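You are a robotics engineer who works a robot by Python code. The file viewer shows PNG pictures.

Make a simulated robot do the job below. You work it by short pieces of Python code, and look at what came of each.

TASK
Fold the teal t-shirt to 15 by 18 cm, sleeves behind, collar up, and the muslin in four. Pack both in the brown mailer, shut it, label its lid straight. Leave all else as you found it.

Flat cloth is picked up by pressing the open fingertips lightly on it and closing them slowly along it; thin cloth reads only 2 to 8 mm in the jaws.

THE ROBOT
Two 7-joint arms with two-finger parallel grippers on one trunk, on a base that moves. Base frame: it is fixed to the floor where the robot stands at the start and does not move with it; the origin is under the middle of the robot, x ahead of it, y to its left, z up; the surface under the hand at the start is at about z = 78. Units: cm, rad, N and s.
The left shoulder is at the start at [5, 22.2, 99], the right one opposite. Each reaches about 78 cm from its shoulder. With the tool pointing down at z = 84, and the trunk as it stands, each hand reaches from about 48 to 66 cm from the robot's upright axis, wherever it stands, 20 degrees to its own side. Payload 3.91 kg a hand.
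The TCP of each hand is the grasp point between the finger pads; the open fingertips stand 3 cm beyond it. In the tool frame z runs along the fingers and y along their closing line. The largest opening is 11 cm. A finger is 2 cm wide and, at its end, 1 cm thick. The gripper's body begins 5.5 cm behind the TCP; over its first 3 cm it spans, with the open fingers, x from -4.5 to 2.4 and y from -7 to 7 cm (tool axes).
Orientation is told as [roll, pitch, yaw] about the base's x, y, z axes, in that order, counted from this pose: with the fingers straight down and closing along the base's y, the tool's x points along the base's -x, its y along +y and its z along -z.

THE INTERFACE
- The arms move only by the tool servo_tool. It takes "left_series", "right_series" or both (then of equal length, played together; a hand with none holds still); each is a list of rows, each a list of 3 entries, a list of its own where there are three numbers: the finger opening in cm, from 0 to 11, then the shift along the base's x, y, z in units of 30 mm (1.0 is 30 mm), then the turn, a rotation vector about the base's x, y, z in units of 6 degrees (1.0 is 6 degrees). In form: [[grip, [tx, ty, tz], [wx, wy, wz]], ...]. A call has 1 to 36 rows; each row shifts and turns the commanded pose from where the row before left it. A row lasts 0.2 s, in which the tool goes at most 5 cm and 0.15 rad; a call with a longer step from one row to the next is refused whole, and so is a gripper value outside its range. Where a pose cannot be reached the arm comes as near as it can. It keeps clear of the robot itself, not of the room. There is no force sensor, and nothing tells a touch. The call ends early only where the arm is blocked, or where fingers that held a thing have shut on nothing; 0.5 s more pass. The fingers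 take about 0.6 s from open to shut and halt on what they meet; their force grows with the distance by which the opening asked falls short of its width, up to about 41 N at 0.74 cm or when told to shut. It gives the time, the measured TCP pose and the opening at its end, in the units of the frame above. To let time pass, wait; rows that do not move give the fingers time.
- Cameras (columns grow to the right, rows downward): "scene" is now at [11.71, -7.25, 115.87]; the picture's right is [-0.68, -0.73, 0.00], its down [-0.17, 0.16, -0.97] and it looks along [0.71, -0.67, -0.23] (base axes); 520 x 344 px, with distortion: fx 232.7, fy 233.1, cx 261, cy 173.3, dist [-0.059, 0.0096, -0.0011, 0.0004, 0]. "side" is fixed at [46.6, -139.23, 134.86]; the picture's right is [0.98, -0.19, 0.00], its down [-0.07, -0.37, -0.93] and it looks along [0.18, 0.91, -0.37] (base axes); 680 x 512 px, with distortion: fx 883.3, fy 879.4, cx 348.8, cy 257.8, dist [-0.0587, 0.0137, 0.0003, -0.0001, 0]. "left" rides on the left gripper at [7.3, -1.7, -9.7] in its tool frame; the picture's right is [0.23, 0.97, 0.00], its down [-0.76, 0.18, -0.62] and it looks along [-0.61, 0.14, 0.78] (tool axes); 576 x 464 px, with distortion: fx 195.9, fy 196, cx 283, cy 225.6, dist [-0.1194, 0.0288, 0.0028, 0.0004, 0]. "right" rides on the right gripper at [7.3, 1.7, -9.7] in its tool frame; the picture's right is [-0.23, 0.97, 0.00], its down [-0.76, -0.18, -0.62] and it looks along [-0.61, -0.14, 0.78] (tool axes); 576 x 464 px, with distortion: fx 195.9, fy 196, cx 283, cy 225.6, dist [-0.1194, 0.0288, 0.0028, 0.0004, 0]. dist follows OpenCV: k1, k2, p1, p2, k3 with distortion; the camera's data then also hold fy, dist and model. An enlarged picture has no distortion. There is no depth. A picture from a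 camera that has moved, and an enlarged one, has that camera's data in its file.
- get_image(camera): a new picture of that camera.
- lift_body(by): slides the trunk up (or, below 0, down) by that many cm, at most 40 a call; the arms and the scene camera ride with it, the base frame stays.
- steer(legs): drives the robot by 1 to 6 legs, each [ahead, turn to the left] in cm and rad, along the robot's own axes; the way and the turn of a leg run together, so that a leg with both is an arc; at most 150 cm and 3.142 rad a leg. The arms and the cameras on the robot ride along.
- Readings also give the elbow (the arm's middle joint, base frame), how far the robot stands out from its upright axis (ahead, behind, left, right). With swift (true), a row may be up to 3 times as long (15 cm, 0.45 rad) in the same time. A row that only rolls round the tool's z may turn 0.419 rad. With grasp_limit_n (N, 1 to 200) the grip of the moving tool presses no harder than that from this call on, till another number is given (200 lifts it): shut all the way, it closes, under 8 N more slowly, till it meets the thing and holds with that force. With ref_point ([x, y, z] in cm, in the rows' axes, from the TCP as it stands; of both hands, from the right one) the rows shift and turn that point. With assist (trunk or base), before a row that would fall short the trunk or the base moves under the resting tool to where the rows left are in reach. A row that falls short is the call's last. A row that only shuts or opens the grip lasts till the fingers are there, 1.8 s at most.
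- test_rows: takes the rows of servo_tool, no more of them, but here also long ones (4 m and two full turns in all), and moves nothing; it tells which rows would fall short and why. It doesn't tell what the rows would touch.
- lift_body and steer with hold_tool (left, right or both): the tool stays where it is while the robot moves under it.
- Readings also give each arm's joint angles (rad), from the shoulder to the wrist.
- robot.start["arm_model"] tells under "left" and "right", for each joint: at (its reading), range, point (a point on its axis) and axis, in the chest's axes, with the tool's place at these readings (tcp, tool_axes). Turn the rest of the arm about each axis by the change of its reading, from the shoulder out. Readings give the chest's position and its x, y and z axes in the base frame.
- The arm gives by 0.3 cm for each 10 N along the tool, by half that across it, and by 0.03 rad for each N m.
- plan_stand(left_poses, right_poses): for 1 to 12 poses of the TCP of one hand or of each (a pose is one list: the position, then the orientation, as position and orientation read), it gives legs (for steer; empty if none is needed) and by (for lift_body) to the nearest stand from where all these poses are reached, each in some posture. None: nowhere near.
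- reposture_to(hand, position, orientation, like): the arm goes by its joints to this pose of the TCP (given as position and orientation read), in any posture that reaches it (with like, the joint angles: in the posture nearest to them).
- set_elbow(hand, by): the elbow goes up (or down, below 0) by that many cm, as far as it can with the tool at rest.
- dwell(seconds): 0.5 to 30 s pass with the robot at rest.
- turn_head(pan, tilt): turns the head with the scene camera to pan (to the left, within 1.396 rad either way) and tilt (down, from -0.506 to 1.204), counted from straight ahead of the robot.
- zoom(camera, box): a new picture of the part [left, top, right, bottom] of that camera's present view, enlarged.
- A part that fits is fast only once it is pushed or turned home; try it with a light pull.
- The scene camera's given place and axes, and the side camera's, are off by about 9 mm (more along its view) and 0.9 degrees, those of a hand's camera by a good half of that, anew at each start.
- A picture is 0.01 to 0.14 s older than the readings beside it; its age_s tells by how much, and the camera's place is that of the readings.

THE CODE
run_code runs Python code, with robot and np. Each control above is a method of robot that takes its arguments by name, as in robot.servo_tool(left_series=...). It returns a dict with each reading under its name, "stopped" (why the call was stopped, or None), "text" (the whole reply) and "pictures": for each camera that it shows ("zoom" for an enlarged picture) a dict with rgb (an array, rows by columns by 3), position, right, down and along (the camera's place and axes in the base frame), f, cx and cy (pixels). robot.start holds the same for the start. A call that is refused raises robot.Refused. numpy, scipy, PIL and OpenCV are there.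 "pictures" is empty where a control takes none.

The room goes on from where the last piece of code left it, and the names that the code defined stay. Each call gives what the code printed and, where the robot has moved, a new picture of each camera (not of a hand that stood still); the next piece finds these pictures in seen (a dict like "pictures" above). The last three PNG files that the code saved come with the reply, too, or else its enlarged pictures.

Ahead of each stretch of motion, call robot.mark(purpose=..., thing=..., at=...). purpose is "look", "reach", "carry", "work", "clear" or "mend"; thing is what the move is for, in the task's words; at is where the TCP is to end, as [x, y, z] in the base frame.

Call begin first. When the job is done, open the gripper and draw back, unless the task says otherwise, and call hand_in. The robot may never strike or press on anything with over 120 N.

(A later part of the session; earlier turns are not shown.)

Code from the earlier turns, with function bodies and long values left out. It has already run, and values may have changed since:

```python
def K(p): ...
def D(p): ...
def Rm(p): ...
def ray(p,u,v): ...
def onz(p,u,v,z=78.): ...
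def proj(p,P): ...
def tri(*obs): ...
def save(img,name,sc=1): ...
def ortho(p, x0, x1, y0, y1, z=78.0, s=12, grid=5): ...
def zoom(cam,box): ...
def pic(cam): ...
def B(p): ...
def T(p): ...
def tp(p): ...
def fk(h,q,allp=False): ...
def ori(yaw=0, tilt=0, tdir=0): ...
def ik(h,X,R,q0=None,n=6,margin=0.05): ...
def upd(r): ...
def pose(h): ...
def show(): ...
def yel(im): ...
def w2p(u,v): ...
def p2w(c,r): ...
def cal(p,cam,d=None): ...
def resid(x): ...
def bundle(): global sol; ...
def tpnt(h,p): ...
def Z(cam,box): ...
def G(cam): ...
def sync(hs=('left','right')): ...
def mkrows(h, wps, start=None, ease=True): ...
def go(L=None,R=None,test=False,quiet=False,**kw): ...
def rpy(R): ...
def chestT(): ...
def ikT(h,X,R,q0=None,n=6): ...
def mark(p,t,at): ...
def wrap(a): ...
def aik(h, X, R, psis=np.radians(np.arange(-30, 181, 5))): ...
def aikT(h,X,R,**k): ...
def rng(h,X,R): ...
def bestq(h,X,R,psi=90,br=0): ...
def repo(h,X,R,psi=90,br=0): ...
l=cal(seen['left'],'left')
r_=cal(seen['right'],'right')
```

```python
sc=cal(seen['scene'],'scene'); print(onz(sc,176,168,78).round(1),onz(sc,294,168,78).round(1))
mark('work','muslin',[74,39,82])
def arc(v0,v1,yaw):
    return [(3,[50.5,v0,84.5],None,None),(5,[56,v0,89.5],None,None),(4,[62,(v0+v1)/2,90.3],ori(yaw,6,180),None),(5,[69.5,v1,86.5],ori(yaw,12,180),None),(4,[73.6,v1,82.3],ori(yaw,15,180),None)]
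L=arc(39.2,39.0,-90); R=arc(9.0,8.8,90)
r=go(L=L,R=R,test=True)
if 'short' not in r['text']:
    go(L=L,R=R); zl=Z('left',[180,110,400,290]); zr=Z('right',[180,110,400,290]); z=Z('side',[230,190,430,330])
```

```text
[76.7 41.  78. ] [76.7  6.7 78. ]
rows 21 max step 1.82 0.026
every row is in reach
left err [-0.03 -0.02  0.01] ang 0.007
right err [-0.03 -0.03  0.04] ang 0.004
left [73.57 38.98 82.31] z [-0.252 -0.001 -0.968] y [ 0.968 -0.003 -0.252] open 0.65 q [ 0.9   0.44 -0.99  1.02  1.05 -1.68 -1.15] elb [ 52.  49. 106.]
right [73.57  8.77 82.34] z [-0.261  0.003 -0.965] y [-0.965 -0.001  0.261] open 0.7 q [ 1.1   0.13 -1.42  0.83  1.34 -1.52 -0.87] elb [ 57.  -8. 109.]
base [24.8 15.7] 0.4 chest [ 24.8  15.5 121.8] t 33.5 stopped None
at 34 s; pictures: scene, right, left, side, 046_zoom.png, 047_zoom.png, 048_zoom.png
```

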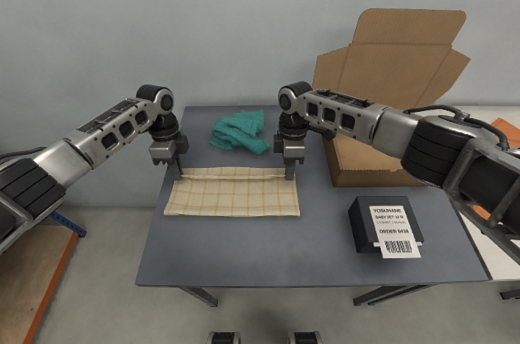

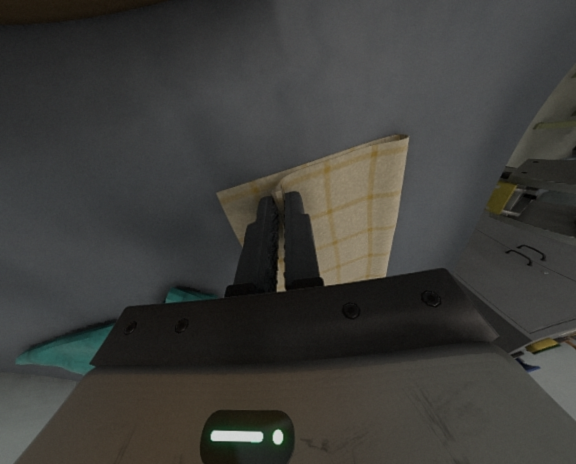

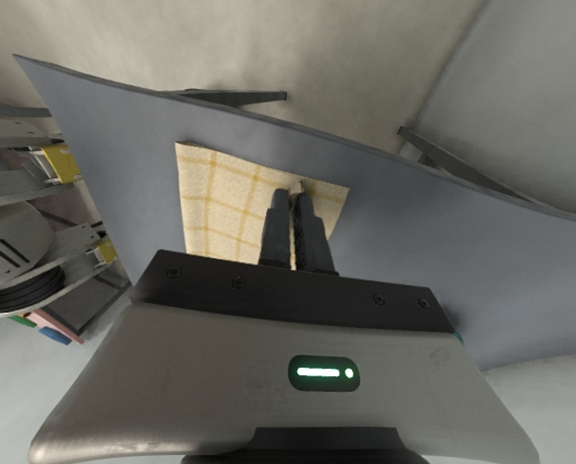

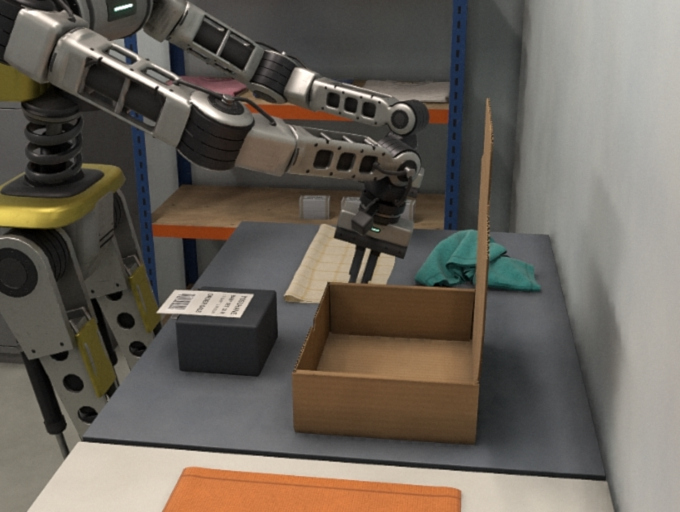

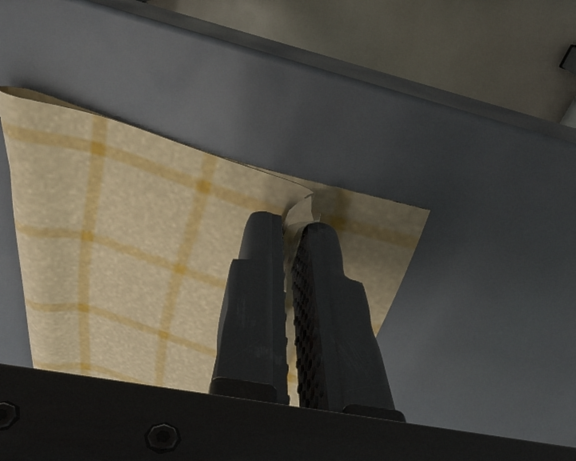

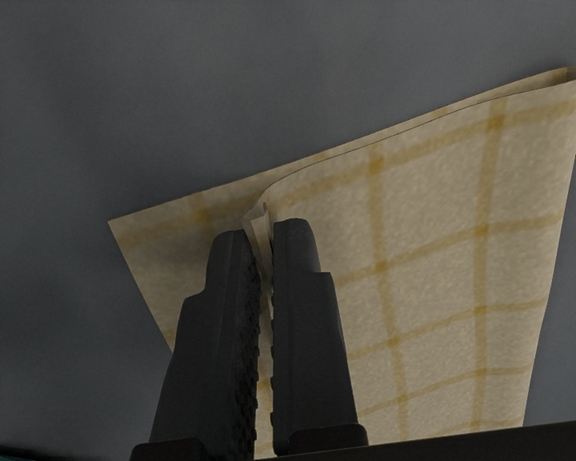

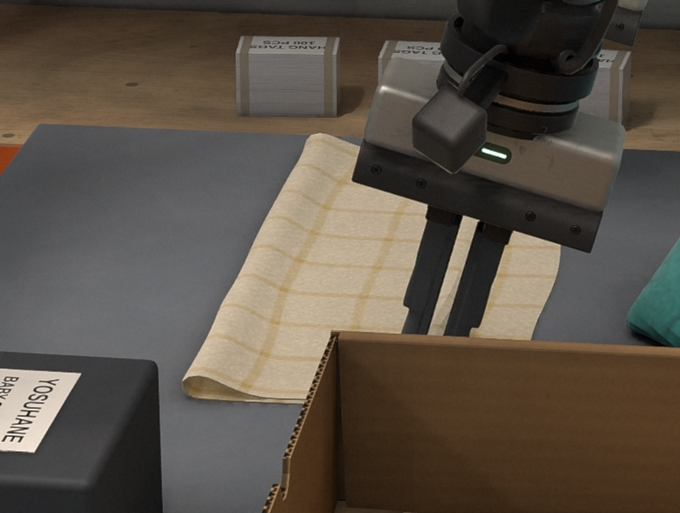

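```python
go(L=[(3,[74.5,39.0,82.0],None,None)],R=[(3,[74.5,8.8,82.0],None,None)],quiet=True)
mark('clear','muslin',[74,39,88])
go(L=[(3,[74.9,39,82.6],None,3.5),(4,[74,39,88],ori(-90),None)],R=[(3,[74.9,8.8,82.6],None,3.5),(4,[72,6,89],ori(90),None)])
z=Z('scene',[140,130,320,240]); save(ortho(z,55,85,0,47,s=18),'a.png'); 
zl=Z('left',[150,90,420,290]); save(zl['rgb'],'b.png');zr=Z('right',[150,90,420,290]); save(zr['rgb'],'c.png')
```

```text
left err [-0.04 -0.06  0.04] ang 0.008
right err [-0.05 -0.04  0.03] ang 0.003
left [73.96 38.94 88.04] z [ 0.007  0.003 -1.   ] y [ 1.    -0.003  0.007] open 3.46 q [ 0.85  0.62 -0.94  1.44  0.98 -1.63 -0.97] elb [ 49.  54. 106.]
right [71.95  5.96 89.03] z [-0.     0.003 -1.   ] y [-1. -0.  0.] open 3.49 q [ 1.17  0.45 -1.44  1.48  1.22 -1.48 -0.55] elb [ 55. -18. 111.]
base [24.8 15.7] 0.4 chest [ 24.8  15.5 121.9] t 36.4 stopped None
at 36 s; pictures: scene, right, left, side, a.png, b.png, c.png
```

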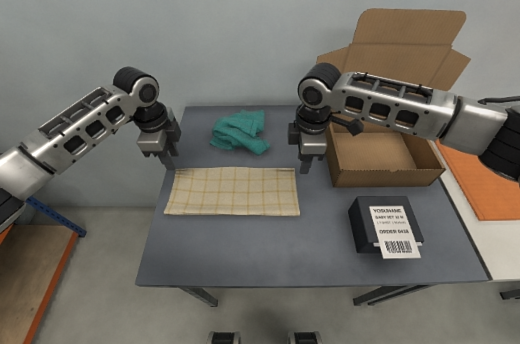

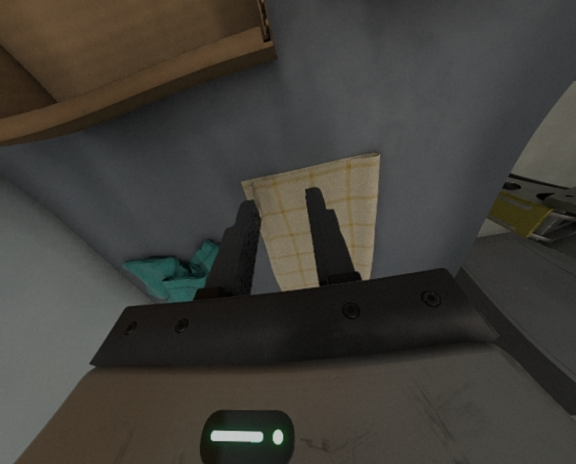

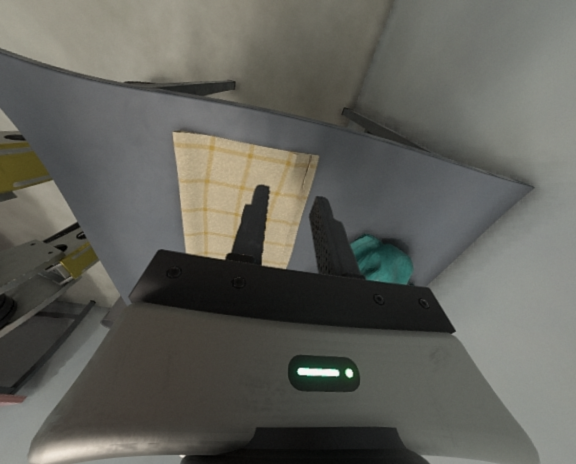

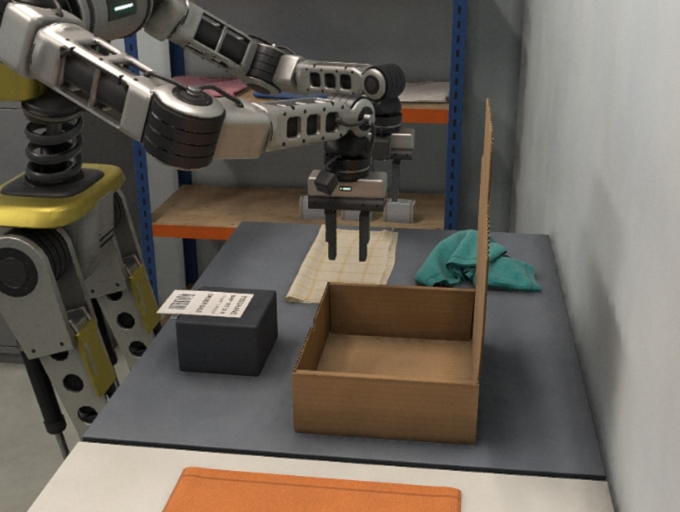

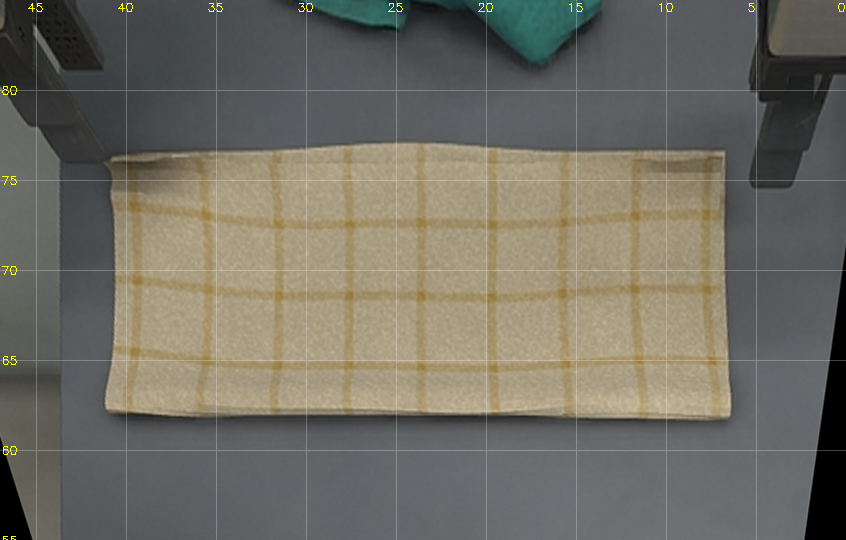

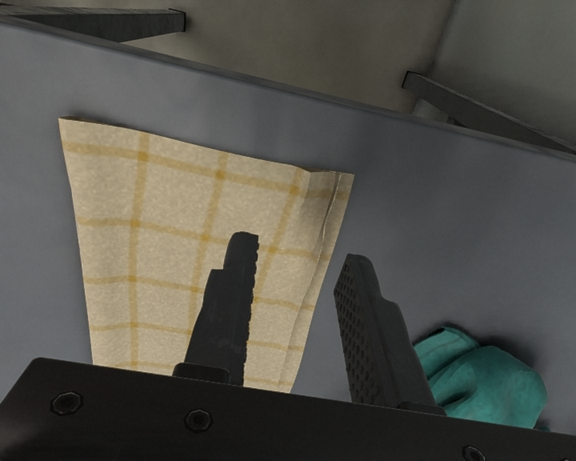

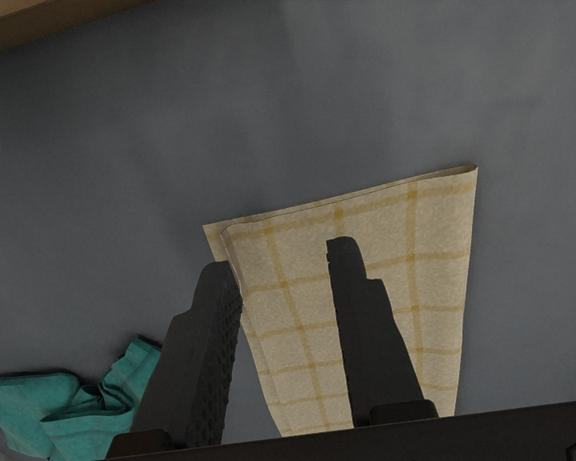

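```python
mark('reach','muslin',[69.4,39.2,81])
L=[(11,[69.4,39.2,84],ori(0),3.6),(3,[69.4,39.2,81.6],None,None),(2,[69.4,39.2,80.9],None,None)]
R=[(11,[60,-14,97],ori(20),None)]
r=go(L=L,R=R,test=True)
if 'short' not in r['text']:
    go(L=L,R=R); zl=Z('left',[200,120,380,270])
```

```text
rows 16 max step 2.24 0.143
every row is in reach
left err [ 0.04 -0.05  0.24] ang 0.005
right err [-0.07  0.02  0.08] ang 0.003
left [69.44 39.15 81.14] z [-0.002  0.002 -1.   ] y [0.004 1.    0.002] open 3.46 q [ 0.53  0.56 -0.71  1.51  0.75 -1.61  0.53] elb [ 44.  53. 100.]
right [ 59.93 -13.98  97.08] z [ 0.002  0.001 -1.   ] y [-0.34  0.94  0.  ] open 3.49 q [ 1.07  1.27 -1.23  2.15  1.38 -1.54  0.51] elb [ 40. -34. 118.]
base [24.8 15.7] 0.4 chest [ 24.7  15.5 121.9] t 39.8 stopped None
at 40 s; pictures: scene, right, left, side, 058_zoom.png
```

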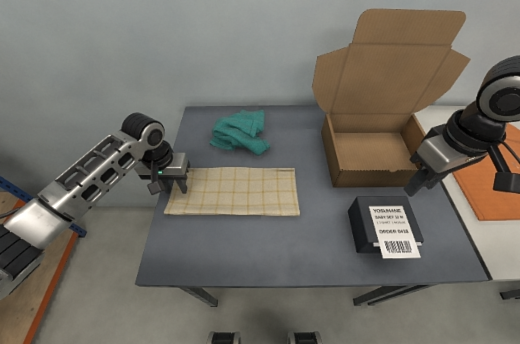

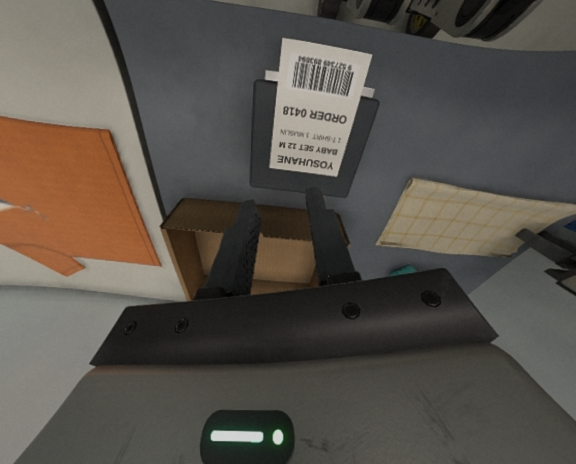

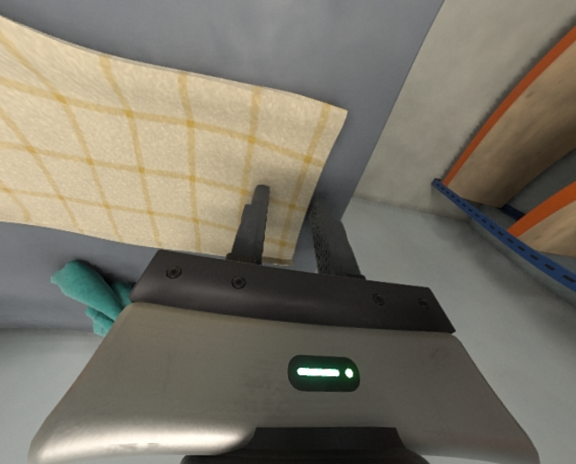

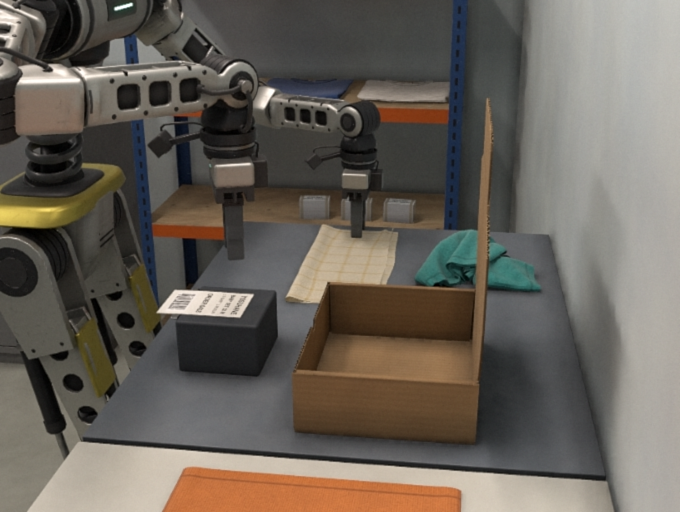

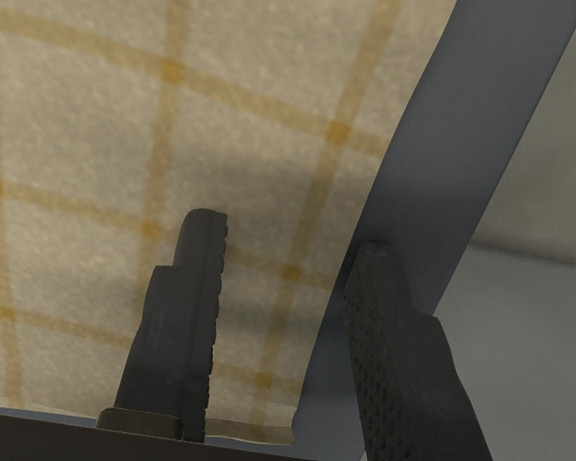

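```python
go(L=[(7,[69.4,38.0,80.9],None,0.6),(1,None,None,0)])
mark('work','muslin',[69.3,9.5,82])
go(L=[(5,[69.4,36.5,85.5],None,None)])
zl=Z('left',[150,80,420,290]); z=Z('side',[270,190,420,310]); z=Z('scene',[140,130,320,240])
```

```text
left err [ 0.   -0.05  0.24] ang 0.01
left [69.4  37.95 81.14] z [ 0.007  0.007 -1.   ] y [0.002 1.    0.007] open 0.23 q [ 0.54  0.54 -0.72  1.52  0.73 -1.62  0.56] elb [ 44.  52. 100.]
right [ 59.94 -13.98  97.07] z [ 0.  0. -1.] y [-0.34  0.94  0.  ] open 3.49 q [ 1.07  1.27 -1.23  2.15  1.38 -1.54  0.51] elb [ 40. -34. 117.]
base [24.8 15.7] 0.4 chest [ 24.7  15.5 121.9] t 41.9 stopped None
left err [-0.08  0.01  0.01] ang 0.008
left [69.32 36.51 85.51] z [ 0.004  0.007 -1.   ] y [0.002 1.    0.007] open 0.23 q [ 0.58  0.54 -0.7   1.62  0.76 -1.75  0.62] elb [ 45.  52. 101.]
right [ 59.95 -13.97  97.07] z [ 0.  0. -1.] y [-0.34  0.94  0.  ] open 3.49 q [ 1.07  1.27 -1.23  2.15  1.38 -1.54  0.51] elb [ 40. -34. 117.]
base [24.8 15.7] 0.4 chest [ 24.8  15.5 121.9] t 43.3 stopped None
at 44 s; pictures: scene, left, side, 062_zoom.png, 063_zoom.png, 064_zoom.png
```

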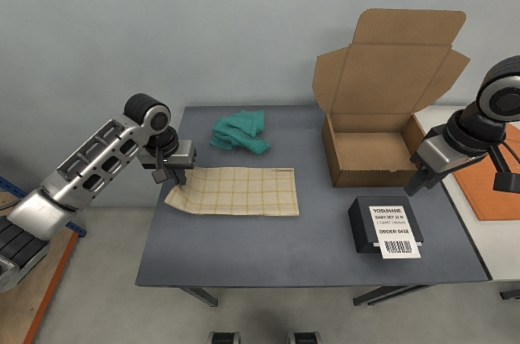

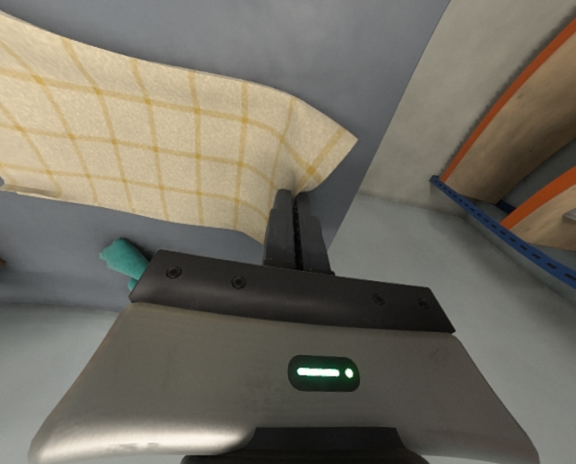

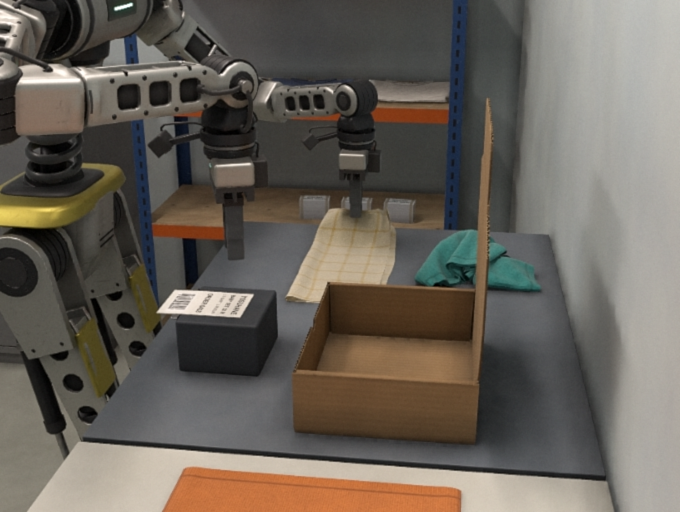

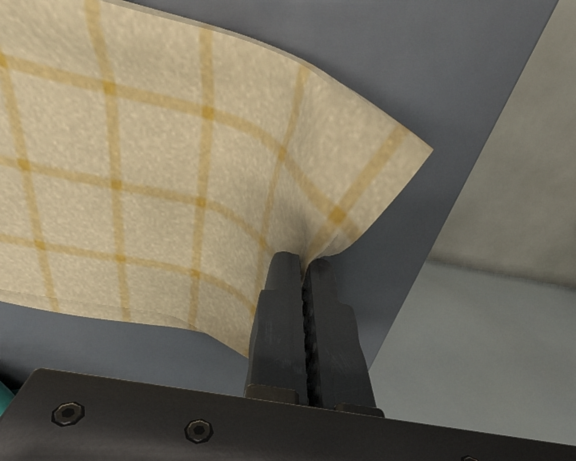

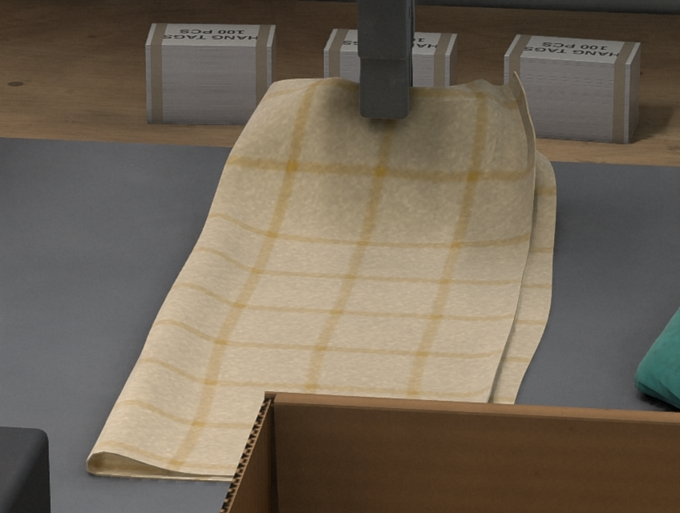

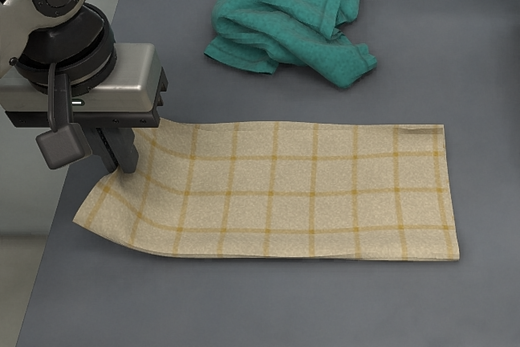

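```python
z=Z('side',[335,195,415,255]); save(z['rgb'],'a.png',1.3)
z=Z('scene',[150,150,230,225]); save(z['rgb'],'b.png',1.6)
z=Z('left',[230,130,370,270]); save(z['rgb'],'c.png',1.6)
```

```text
at 44 s; pictures: a.png, b.png, c.png
```

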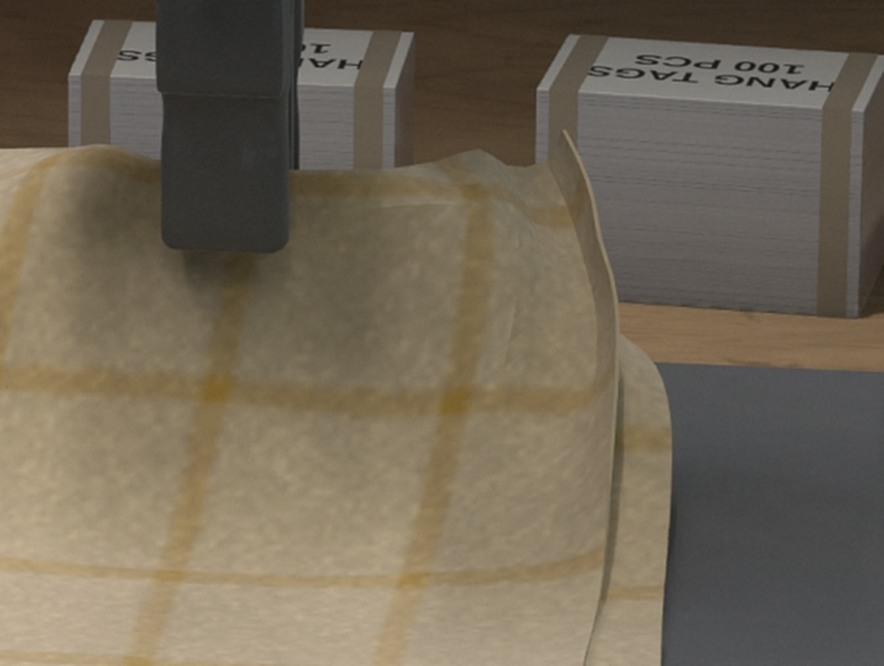

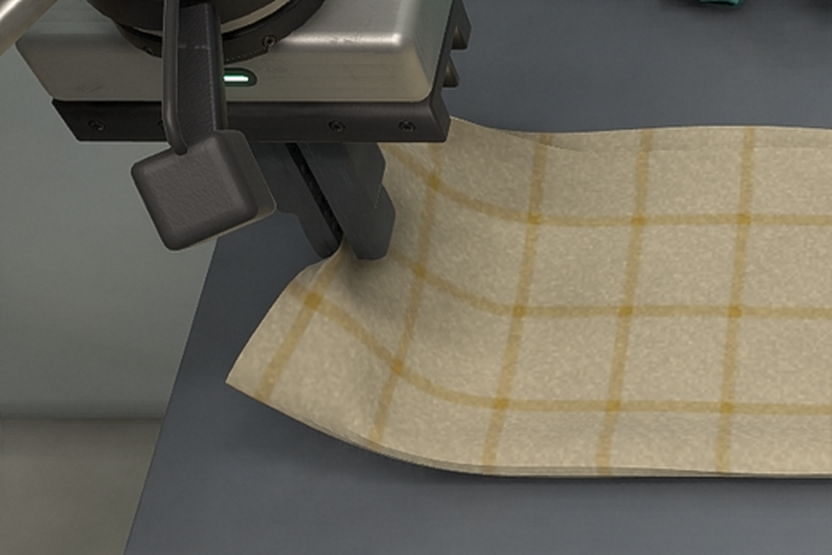

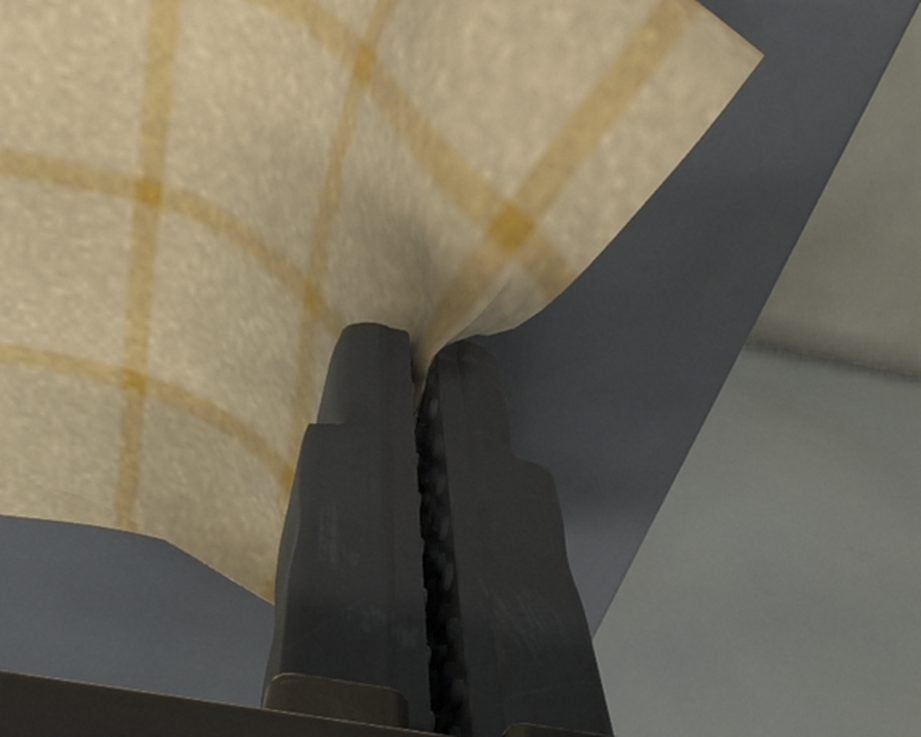

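```python
L=[(5,[69.3,30.5,91.5],None,None),(4,[69.3,23.5,93],ori(0,8,90),None),(5,[69.3,14.5,89],ori(0,18,90),None),(5,[69.3,8.8,83],ori(0,25,90),None)]
r=go(L=L,test=True)
if 'short' not in r['text']:
    go(L=L); zl=Z('left',[150,80,420,290]); z=Z('side',[270,190,420,310]); z=Z('right',[350,140,560,290])
```

```text
rows 19 max step 2.13 0.035
left hand would fall short: row 19 (row 19: joint 2 at its end (1 is at the shoulder); short by 1.5 cm and 0.017 rad; the last pose is in reach with the trunk moved by -5.0 cm; with assist the robot looks for a place from which the rows are in reach)
at 44 s; pictures: scene, side
```

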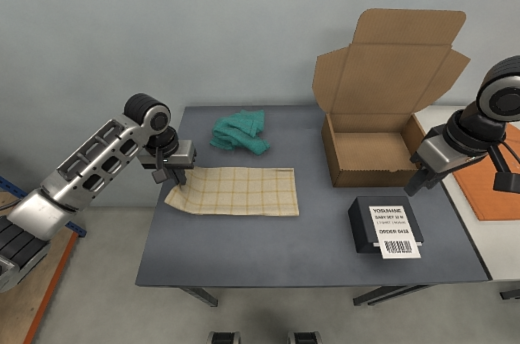

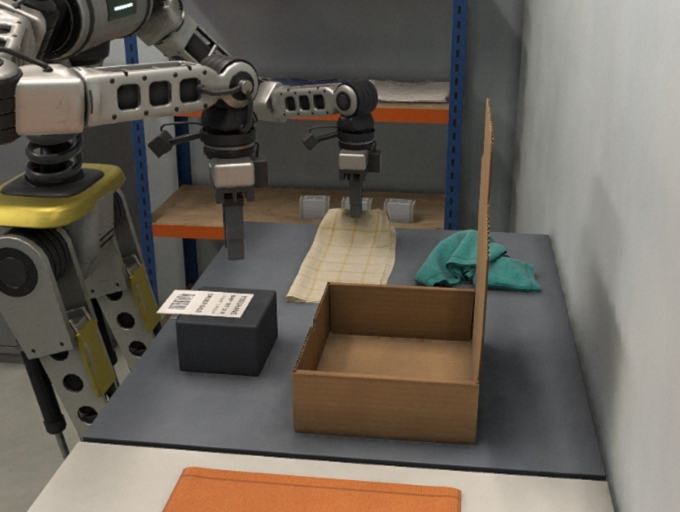

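```python
L=[(5,[69.3,30.5,91.5],None,None),(4,[69.3,23.5,93],ori(0,5,90),None),(5,[69.3,14.5,89],ori(0,10,90),None),(5,[69.3,9.3,83.2],ori(0,13,90),None)]
r=go(L=L,test=True)
if 'short' not in r['text']:
    go(L=L); zl=Z('left',[150,80,420,290]); z=Z('side',[270,190,420,310]); z=Z('right',[350,140,560,290])
```

```text
rows 19 max step 2.15 0.022
every row is in reach
left err [-0.01 -0.    0.  ] ang 0.004
left [69.29  9.3  83.2 ] z [-0.003  0.223 -0.975] y [0.002 0.975 0.223] open 0.23 q [ 1.02 -0.24 -1.4   0.82  0.87 -1.62  1.06] elb [ 54.  29. 107.]
right [ 59.96 -13.96  97.07] z [ 0.  0. -1.] y [-0.342  0.94   0.   ] open 3.49 q [ 1.07  1.27 -1.23  2.15  1.38 -1.54  0.51] elb [ 40. -34. 117.]
base [24.8 15.7] 0.4 chest [ 24.8  15.5 121.9] t 47.8 stopped None
at 48 s; pictures: scene, left, side, 073_zoom.png, 074_zoom.png, 075_zoom.png
```

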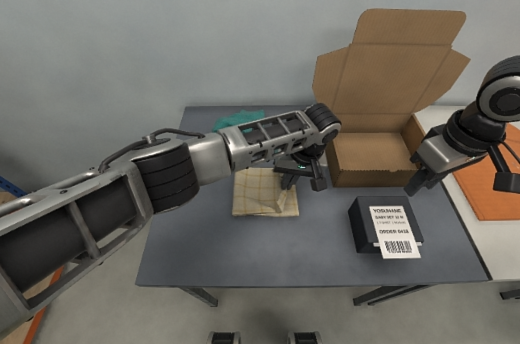

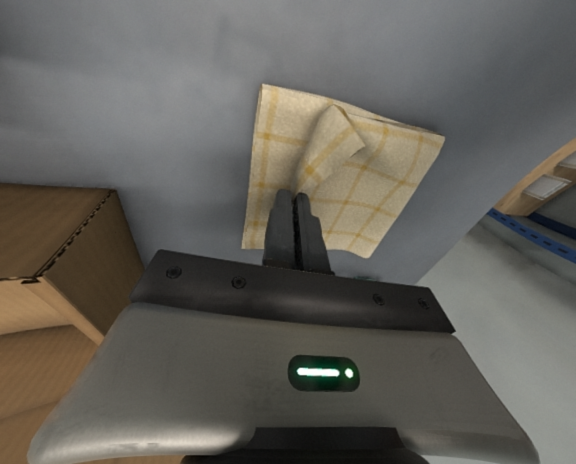

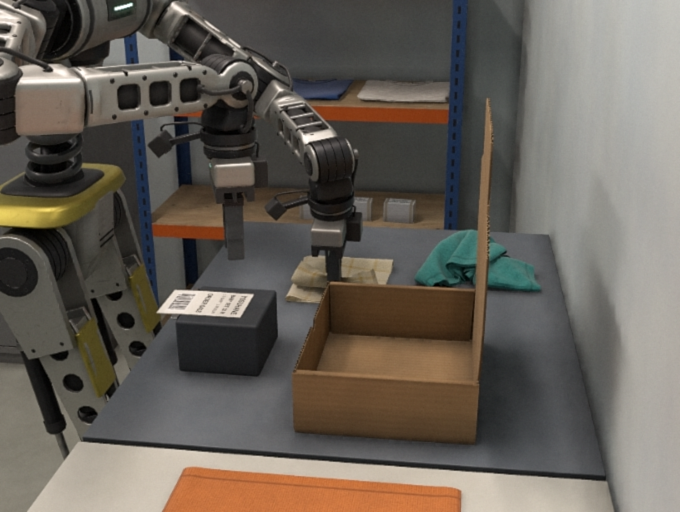

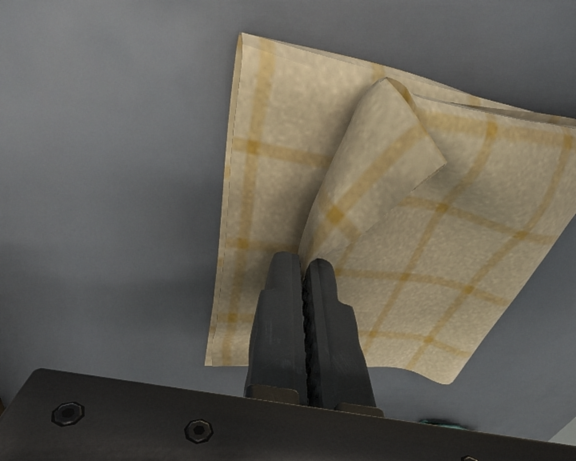

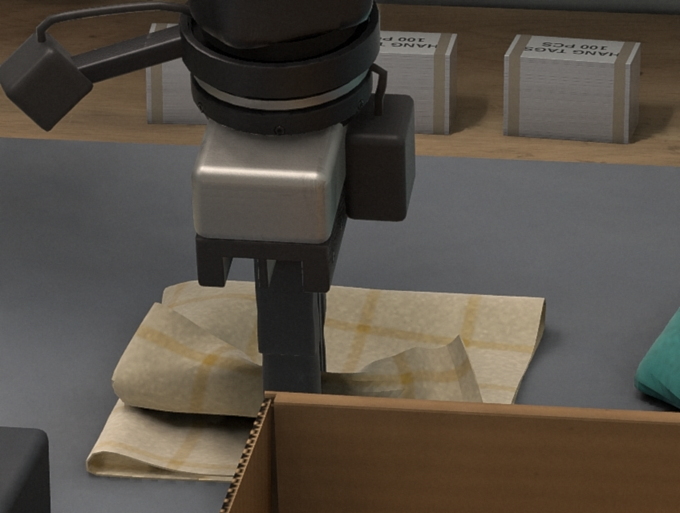

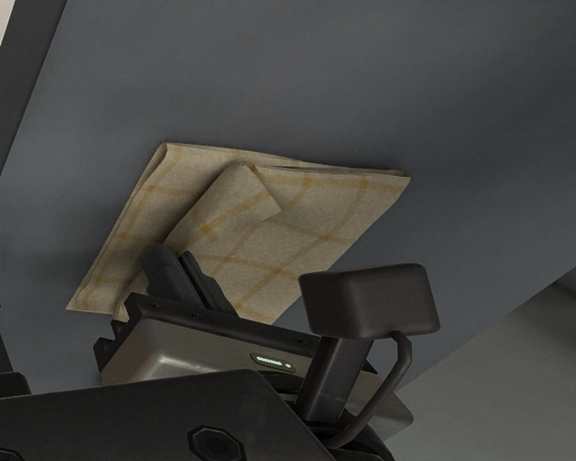

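```python
go(L=[(3,[69.3,8.6,82.3],None,None)],quiet=True)
mark('clear','muslin',[67,8,88])
L=[(2,[69.3,8.2,82.2],ori(0,10,90),2.6),(4,[69.0,4.8,82.0],ori(0,0,90),None),(4,[67,6,88],None,None)]
r=go(L=L,test=True)
if 'short' not in r['text']:
    go(L=L); zl=Z('left',[200,80,450,290]); z=Z('side',[270,220,420,320]); z=Z('right',[350,140,560,290])
```

```text
rows 10 max step 2.42 0.044
every row is in reach
left err [-0.05  0.02  0.04] ang 0.006
left [66.95  6.02 88.04] z [ 0.     0.005 -1.   ] y [0.004 1.    0.005] open 2.63 q [ 1.02 -0.13 -1.32  1.16  0.94 -1.62  1.19] elb [ 55.  32. 107.]
right [ 59.96 -13.98  97.06] z [ 0.  0. -1.] y [-0.34  0.94  0.  ] open 3.49 q [ 1.07  1.27 -1.22  2.15  1.38 -1.54  0.51] elb [ 40. -34. 117.]
base [24.8 15.7] 0.4 chest [ 24.8  15.5 121.8] t 51.4 stopped None
at 51 s; pictures: scene, left, side, 080_zoom.png, 081_zoom.png, 082_zoom.png
```

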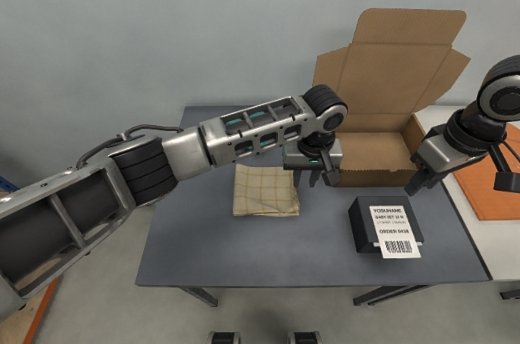

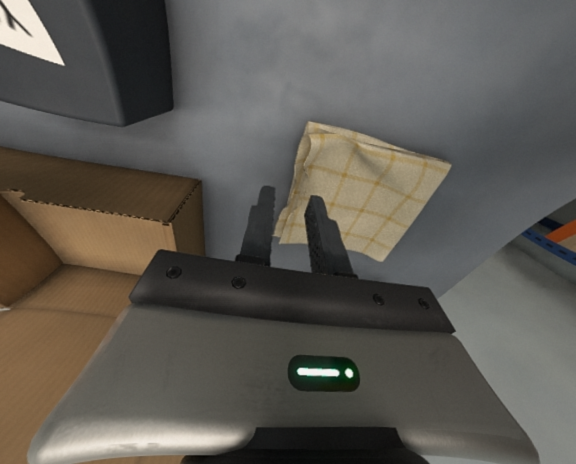

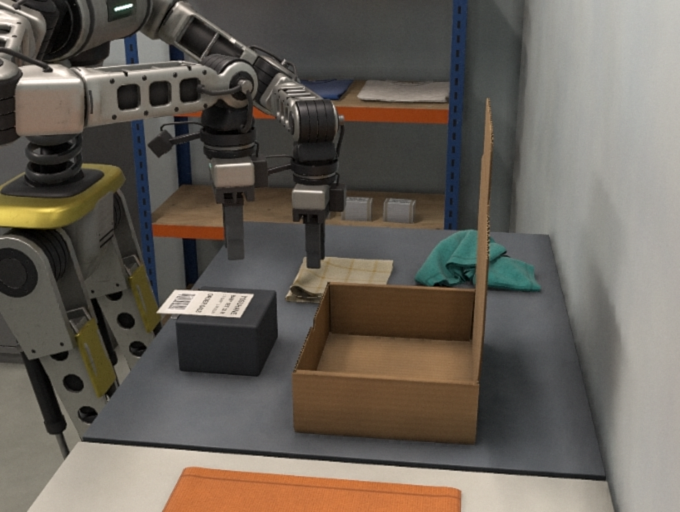

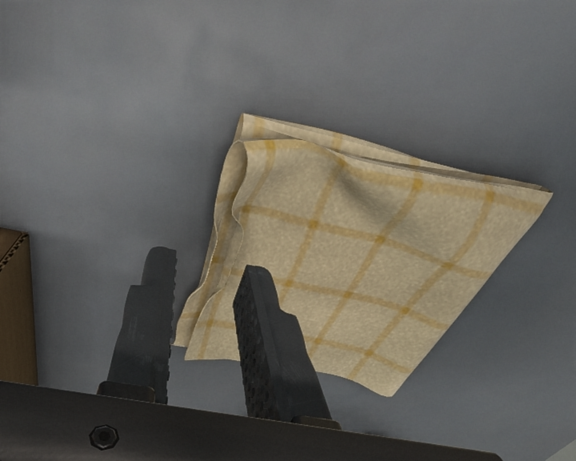

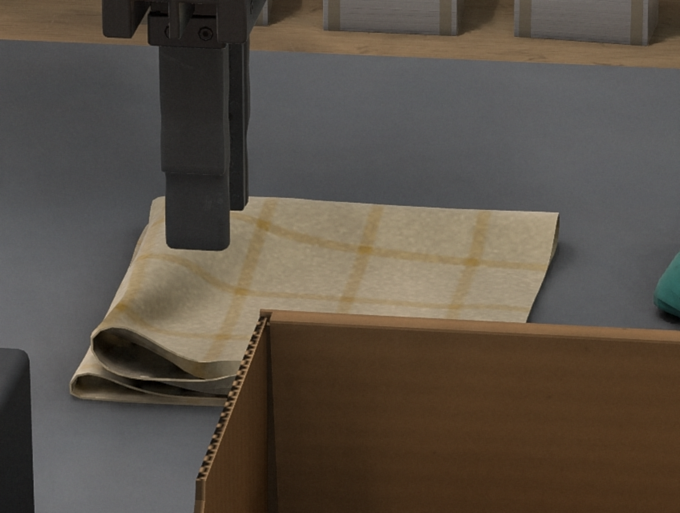

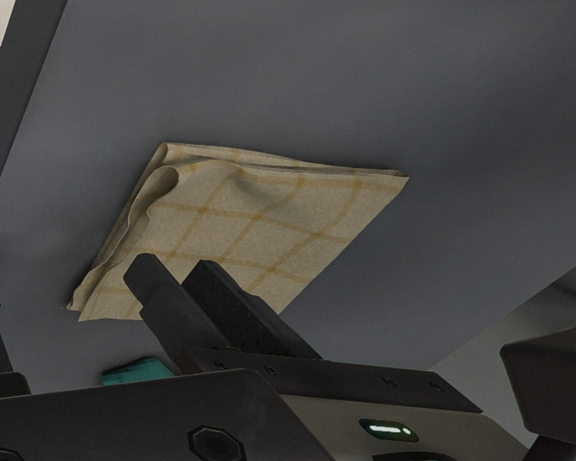

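```python
mark('clear','muslin',[72,42,100])
L=[(5,[67,16,96],None,None),(8,[72,42,100],ori(-20),None)]
go(L=L)
z=Z('scene',[200,140,330,240]); save(ortho(z,55,85,0,32,z=78.5,s=20),'a.png')
z=Z('right',[60,0,400,290]); save(ortho(z,42,80,-45,0,s=16),'b.png')
z=Z('scene',[190,95,290,170]); save(z['rgb'],'c.png',1.8)
```

```text
left err [0.01 0.06 0.03] ang 0.003
left [ 72.01  42.06 100.03] z [-0.001 -0.002 -1.   ] y [ 0.344  0.939 -0.002] open 2.63 q [ 1.19  0.86 -1.13  1.65  1.34 -1.73  0.36] elb [ 49.  59. 115.]
right [ 59.96 -13.98  97.06] z [ 0.  0. -1.] y [-0.34  0.94  0.  ] open 3.49 q [ 1.07  1.27 -1.23  2.15  1.38 -1.53  0.51] elb [ 40. -34. 118.]
base [24.8 15.7] 0.4 chest [ 24.8  15.5 122. ] t 54.4 stopped None
at 54 s; pictures: scene, left, side, a.png, b.png, c.png
```

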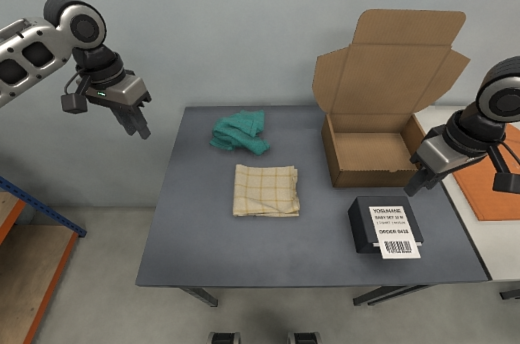

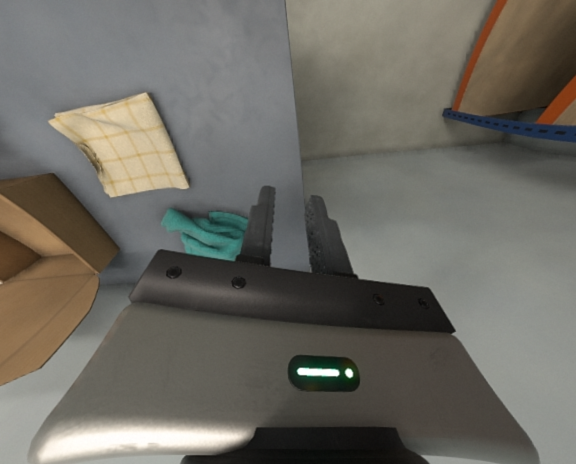

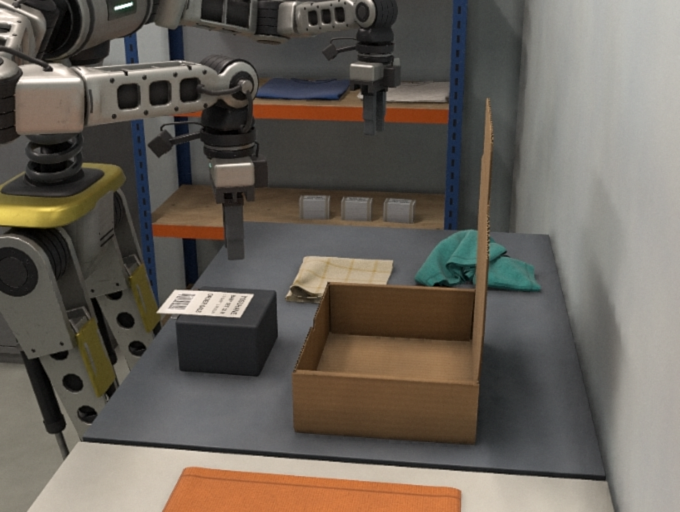

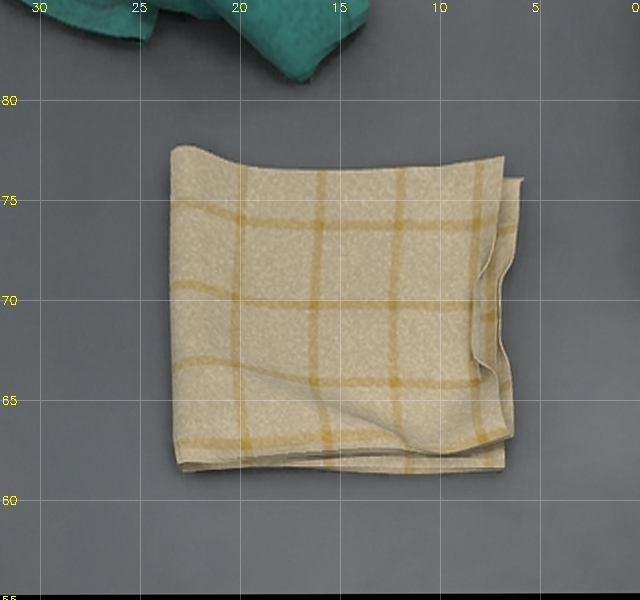

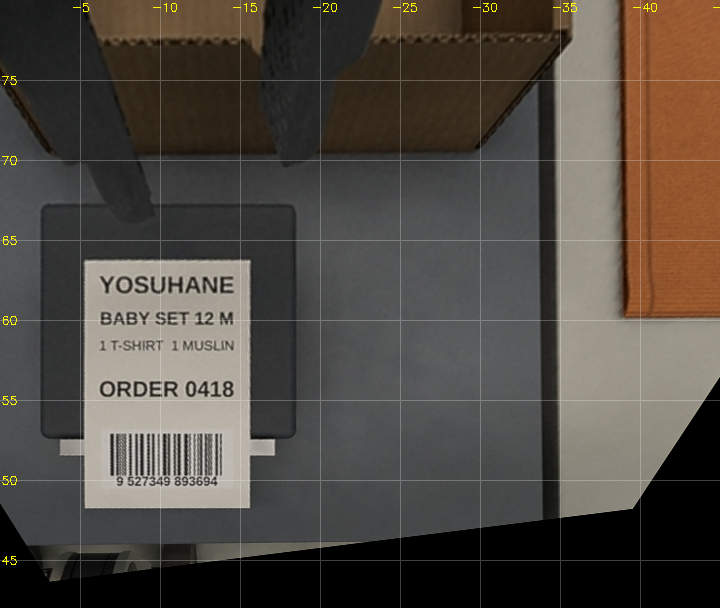

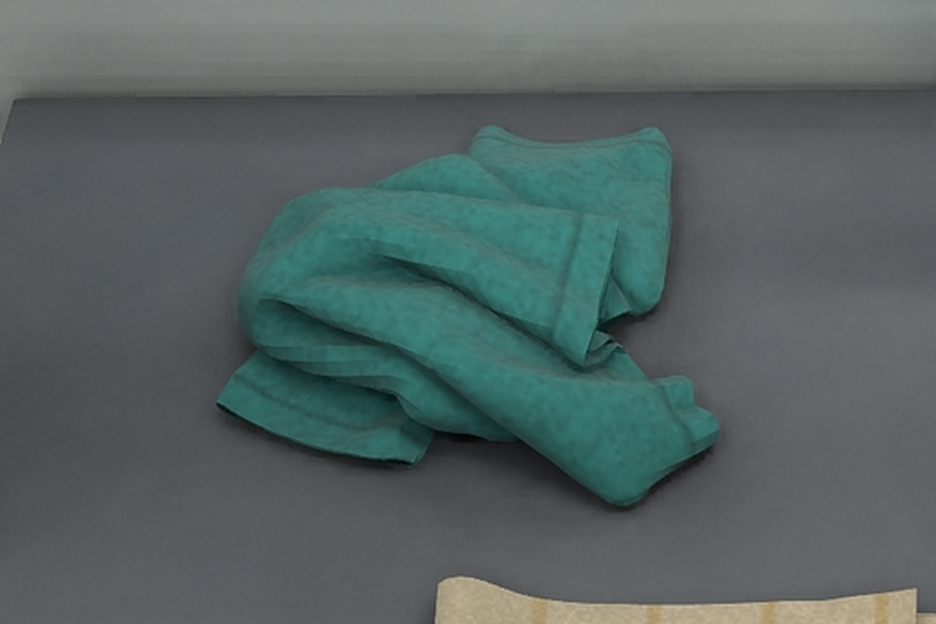

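```python
mark('reach','muslin',[69.5,21.9,81])
R=[(7,[67,12,92],ori(5),3.6),(4,[69.5,21.9,84.5],ori(0),None),(3,[69.5,21.9,81.8],None,None),(2,[69.5,21.9,80.95],None,None)]
r=go(R=R,test=True)
if 'short' not in r['text']:
    go(R=R); z=Z('right',[200,120,380,270])
```

```text
rows 16 max step 4.56 0.037
every row is in reach
right err [-0.04  0.08  0.25] ang 0.005
left [ 71.99  41.99 100.02] z [ 0.001  0.002 -1.   ] y [0.342 0.94  0.002] open 2.63 q [ 1.22  0.86 -1.17  1.65  1.35 -1.71  0.37] elb [ 49.  59. 115.]
right [69.46 21.98 81.2 ] z [ 0.002 -0.003 -1.   ] y [-0.003  1.    -0.003] open 3.5 q [ 1.01 -0.08 -1.46  0.99  1.01 -1.4   1.09] elb [ 55.  -2. 106.]
base [24.8 15.7] 0.4 chest [ 24.8  15.5 121.8] t 57.7 stopped None
at 58 s; pictures: scene, right, side, 091_zoom.png
```

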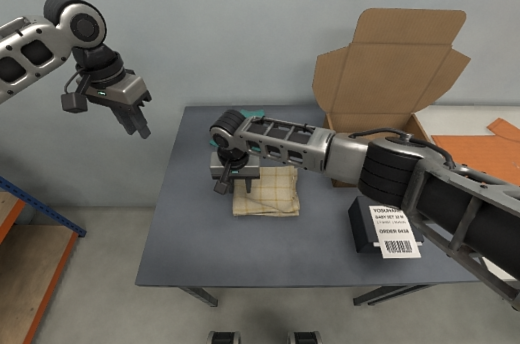

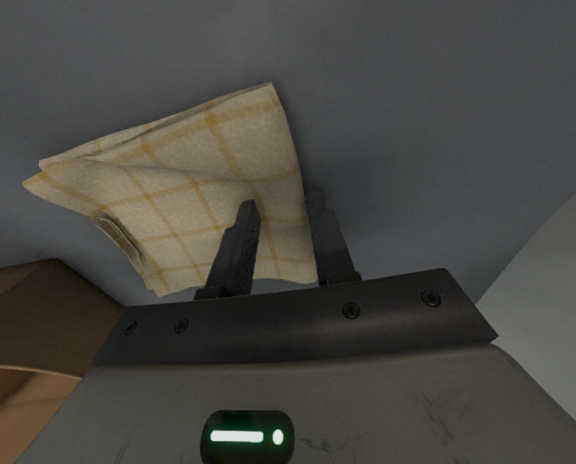

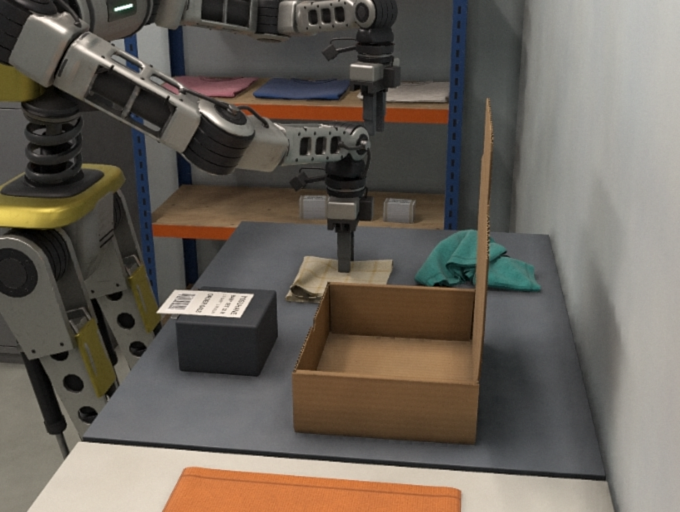

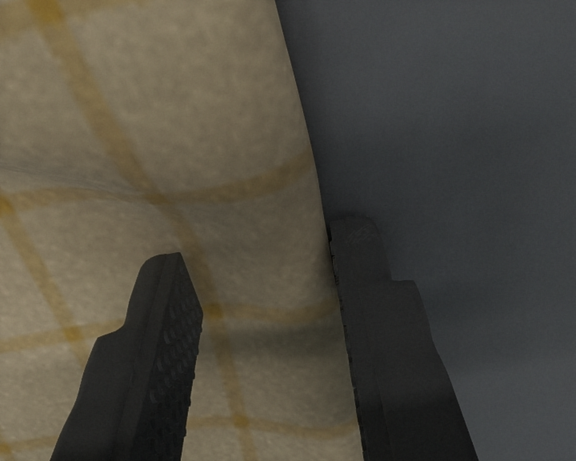

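```python
go(R=[(7,[69.5,20.7,80.95],None,0.7),(1,None,None,0)])
mark('carry','muslin',[49.5,-26.3,82])
R=[(4,[69,19,86],None,None),(6,[67,12,97],ori(15),None),(4,[65,5,104],ori(35),None)]
r=go(R=R,test=True)
if 'short' not in r['text']:
    go(R=R); z=Z('side',[230,120,430,330]); z=Z('left',[0,100,280,320])
```

```text
right err [0.   0.12 0.27] ang 0.01
left [ 71.98  42.   100.01] z [ 0.001  0.002 -1.   ] y [0.342 0.94  0.002] open 2.63 q [ 1.22  0.86 -1.17  1.65  1.35 -1.71  0.37] elb [ 49.  59. 115.]
right [69.5  20.82 81.22] z [ 0.009  0.003 -1.   ] y [0.004 1.    0.003] open 0.34 q [ 1.   -0.03 -1.45  1.05  1.   -1.4   1.1 ] elb [ 55.  -4. 106.]
base [24.8 15.7] 0.4 chest [ 24.8  15.5 121.8] t 60.1 stopped None
rows 14 max step 2.66 0.087
every row is in reach
right err [-0.12 -0.05  0.09] ang 0.008
left [72.   42.   99.99] z [ 0.001  0.002 -1.   ] y [0.342 0.94  0.002] open 2.63 q [ 1.22  0.86 -1.17  1.65  1.35 -1.71  0.37] elb [ 49.  59. 116.]
right [ 64.88   4.95 104.09] z [ 0.006  0.004 -1.   ] y [-0.57   0.822  0.   ] open 0.34 q [ 1.36  0.6  -1.28  1.92  1.46 -1.78  0.69] elb [ 55. -22. 117.]
base [24.8 15.7] 0.4 chest [ 24.8  15.5 122. ] t 63.5 stopped None
at 64 s; pictures: scene, right, side, 096_zoom.png, 097_zoom.png
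```

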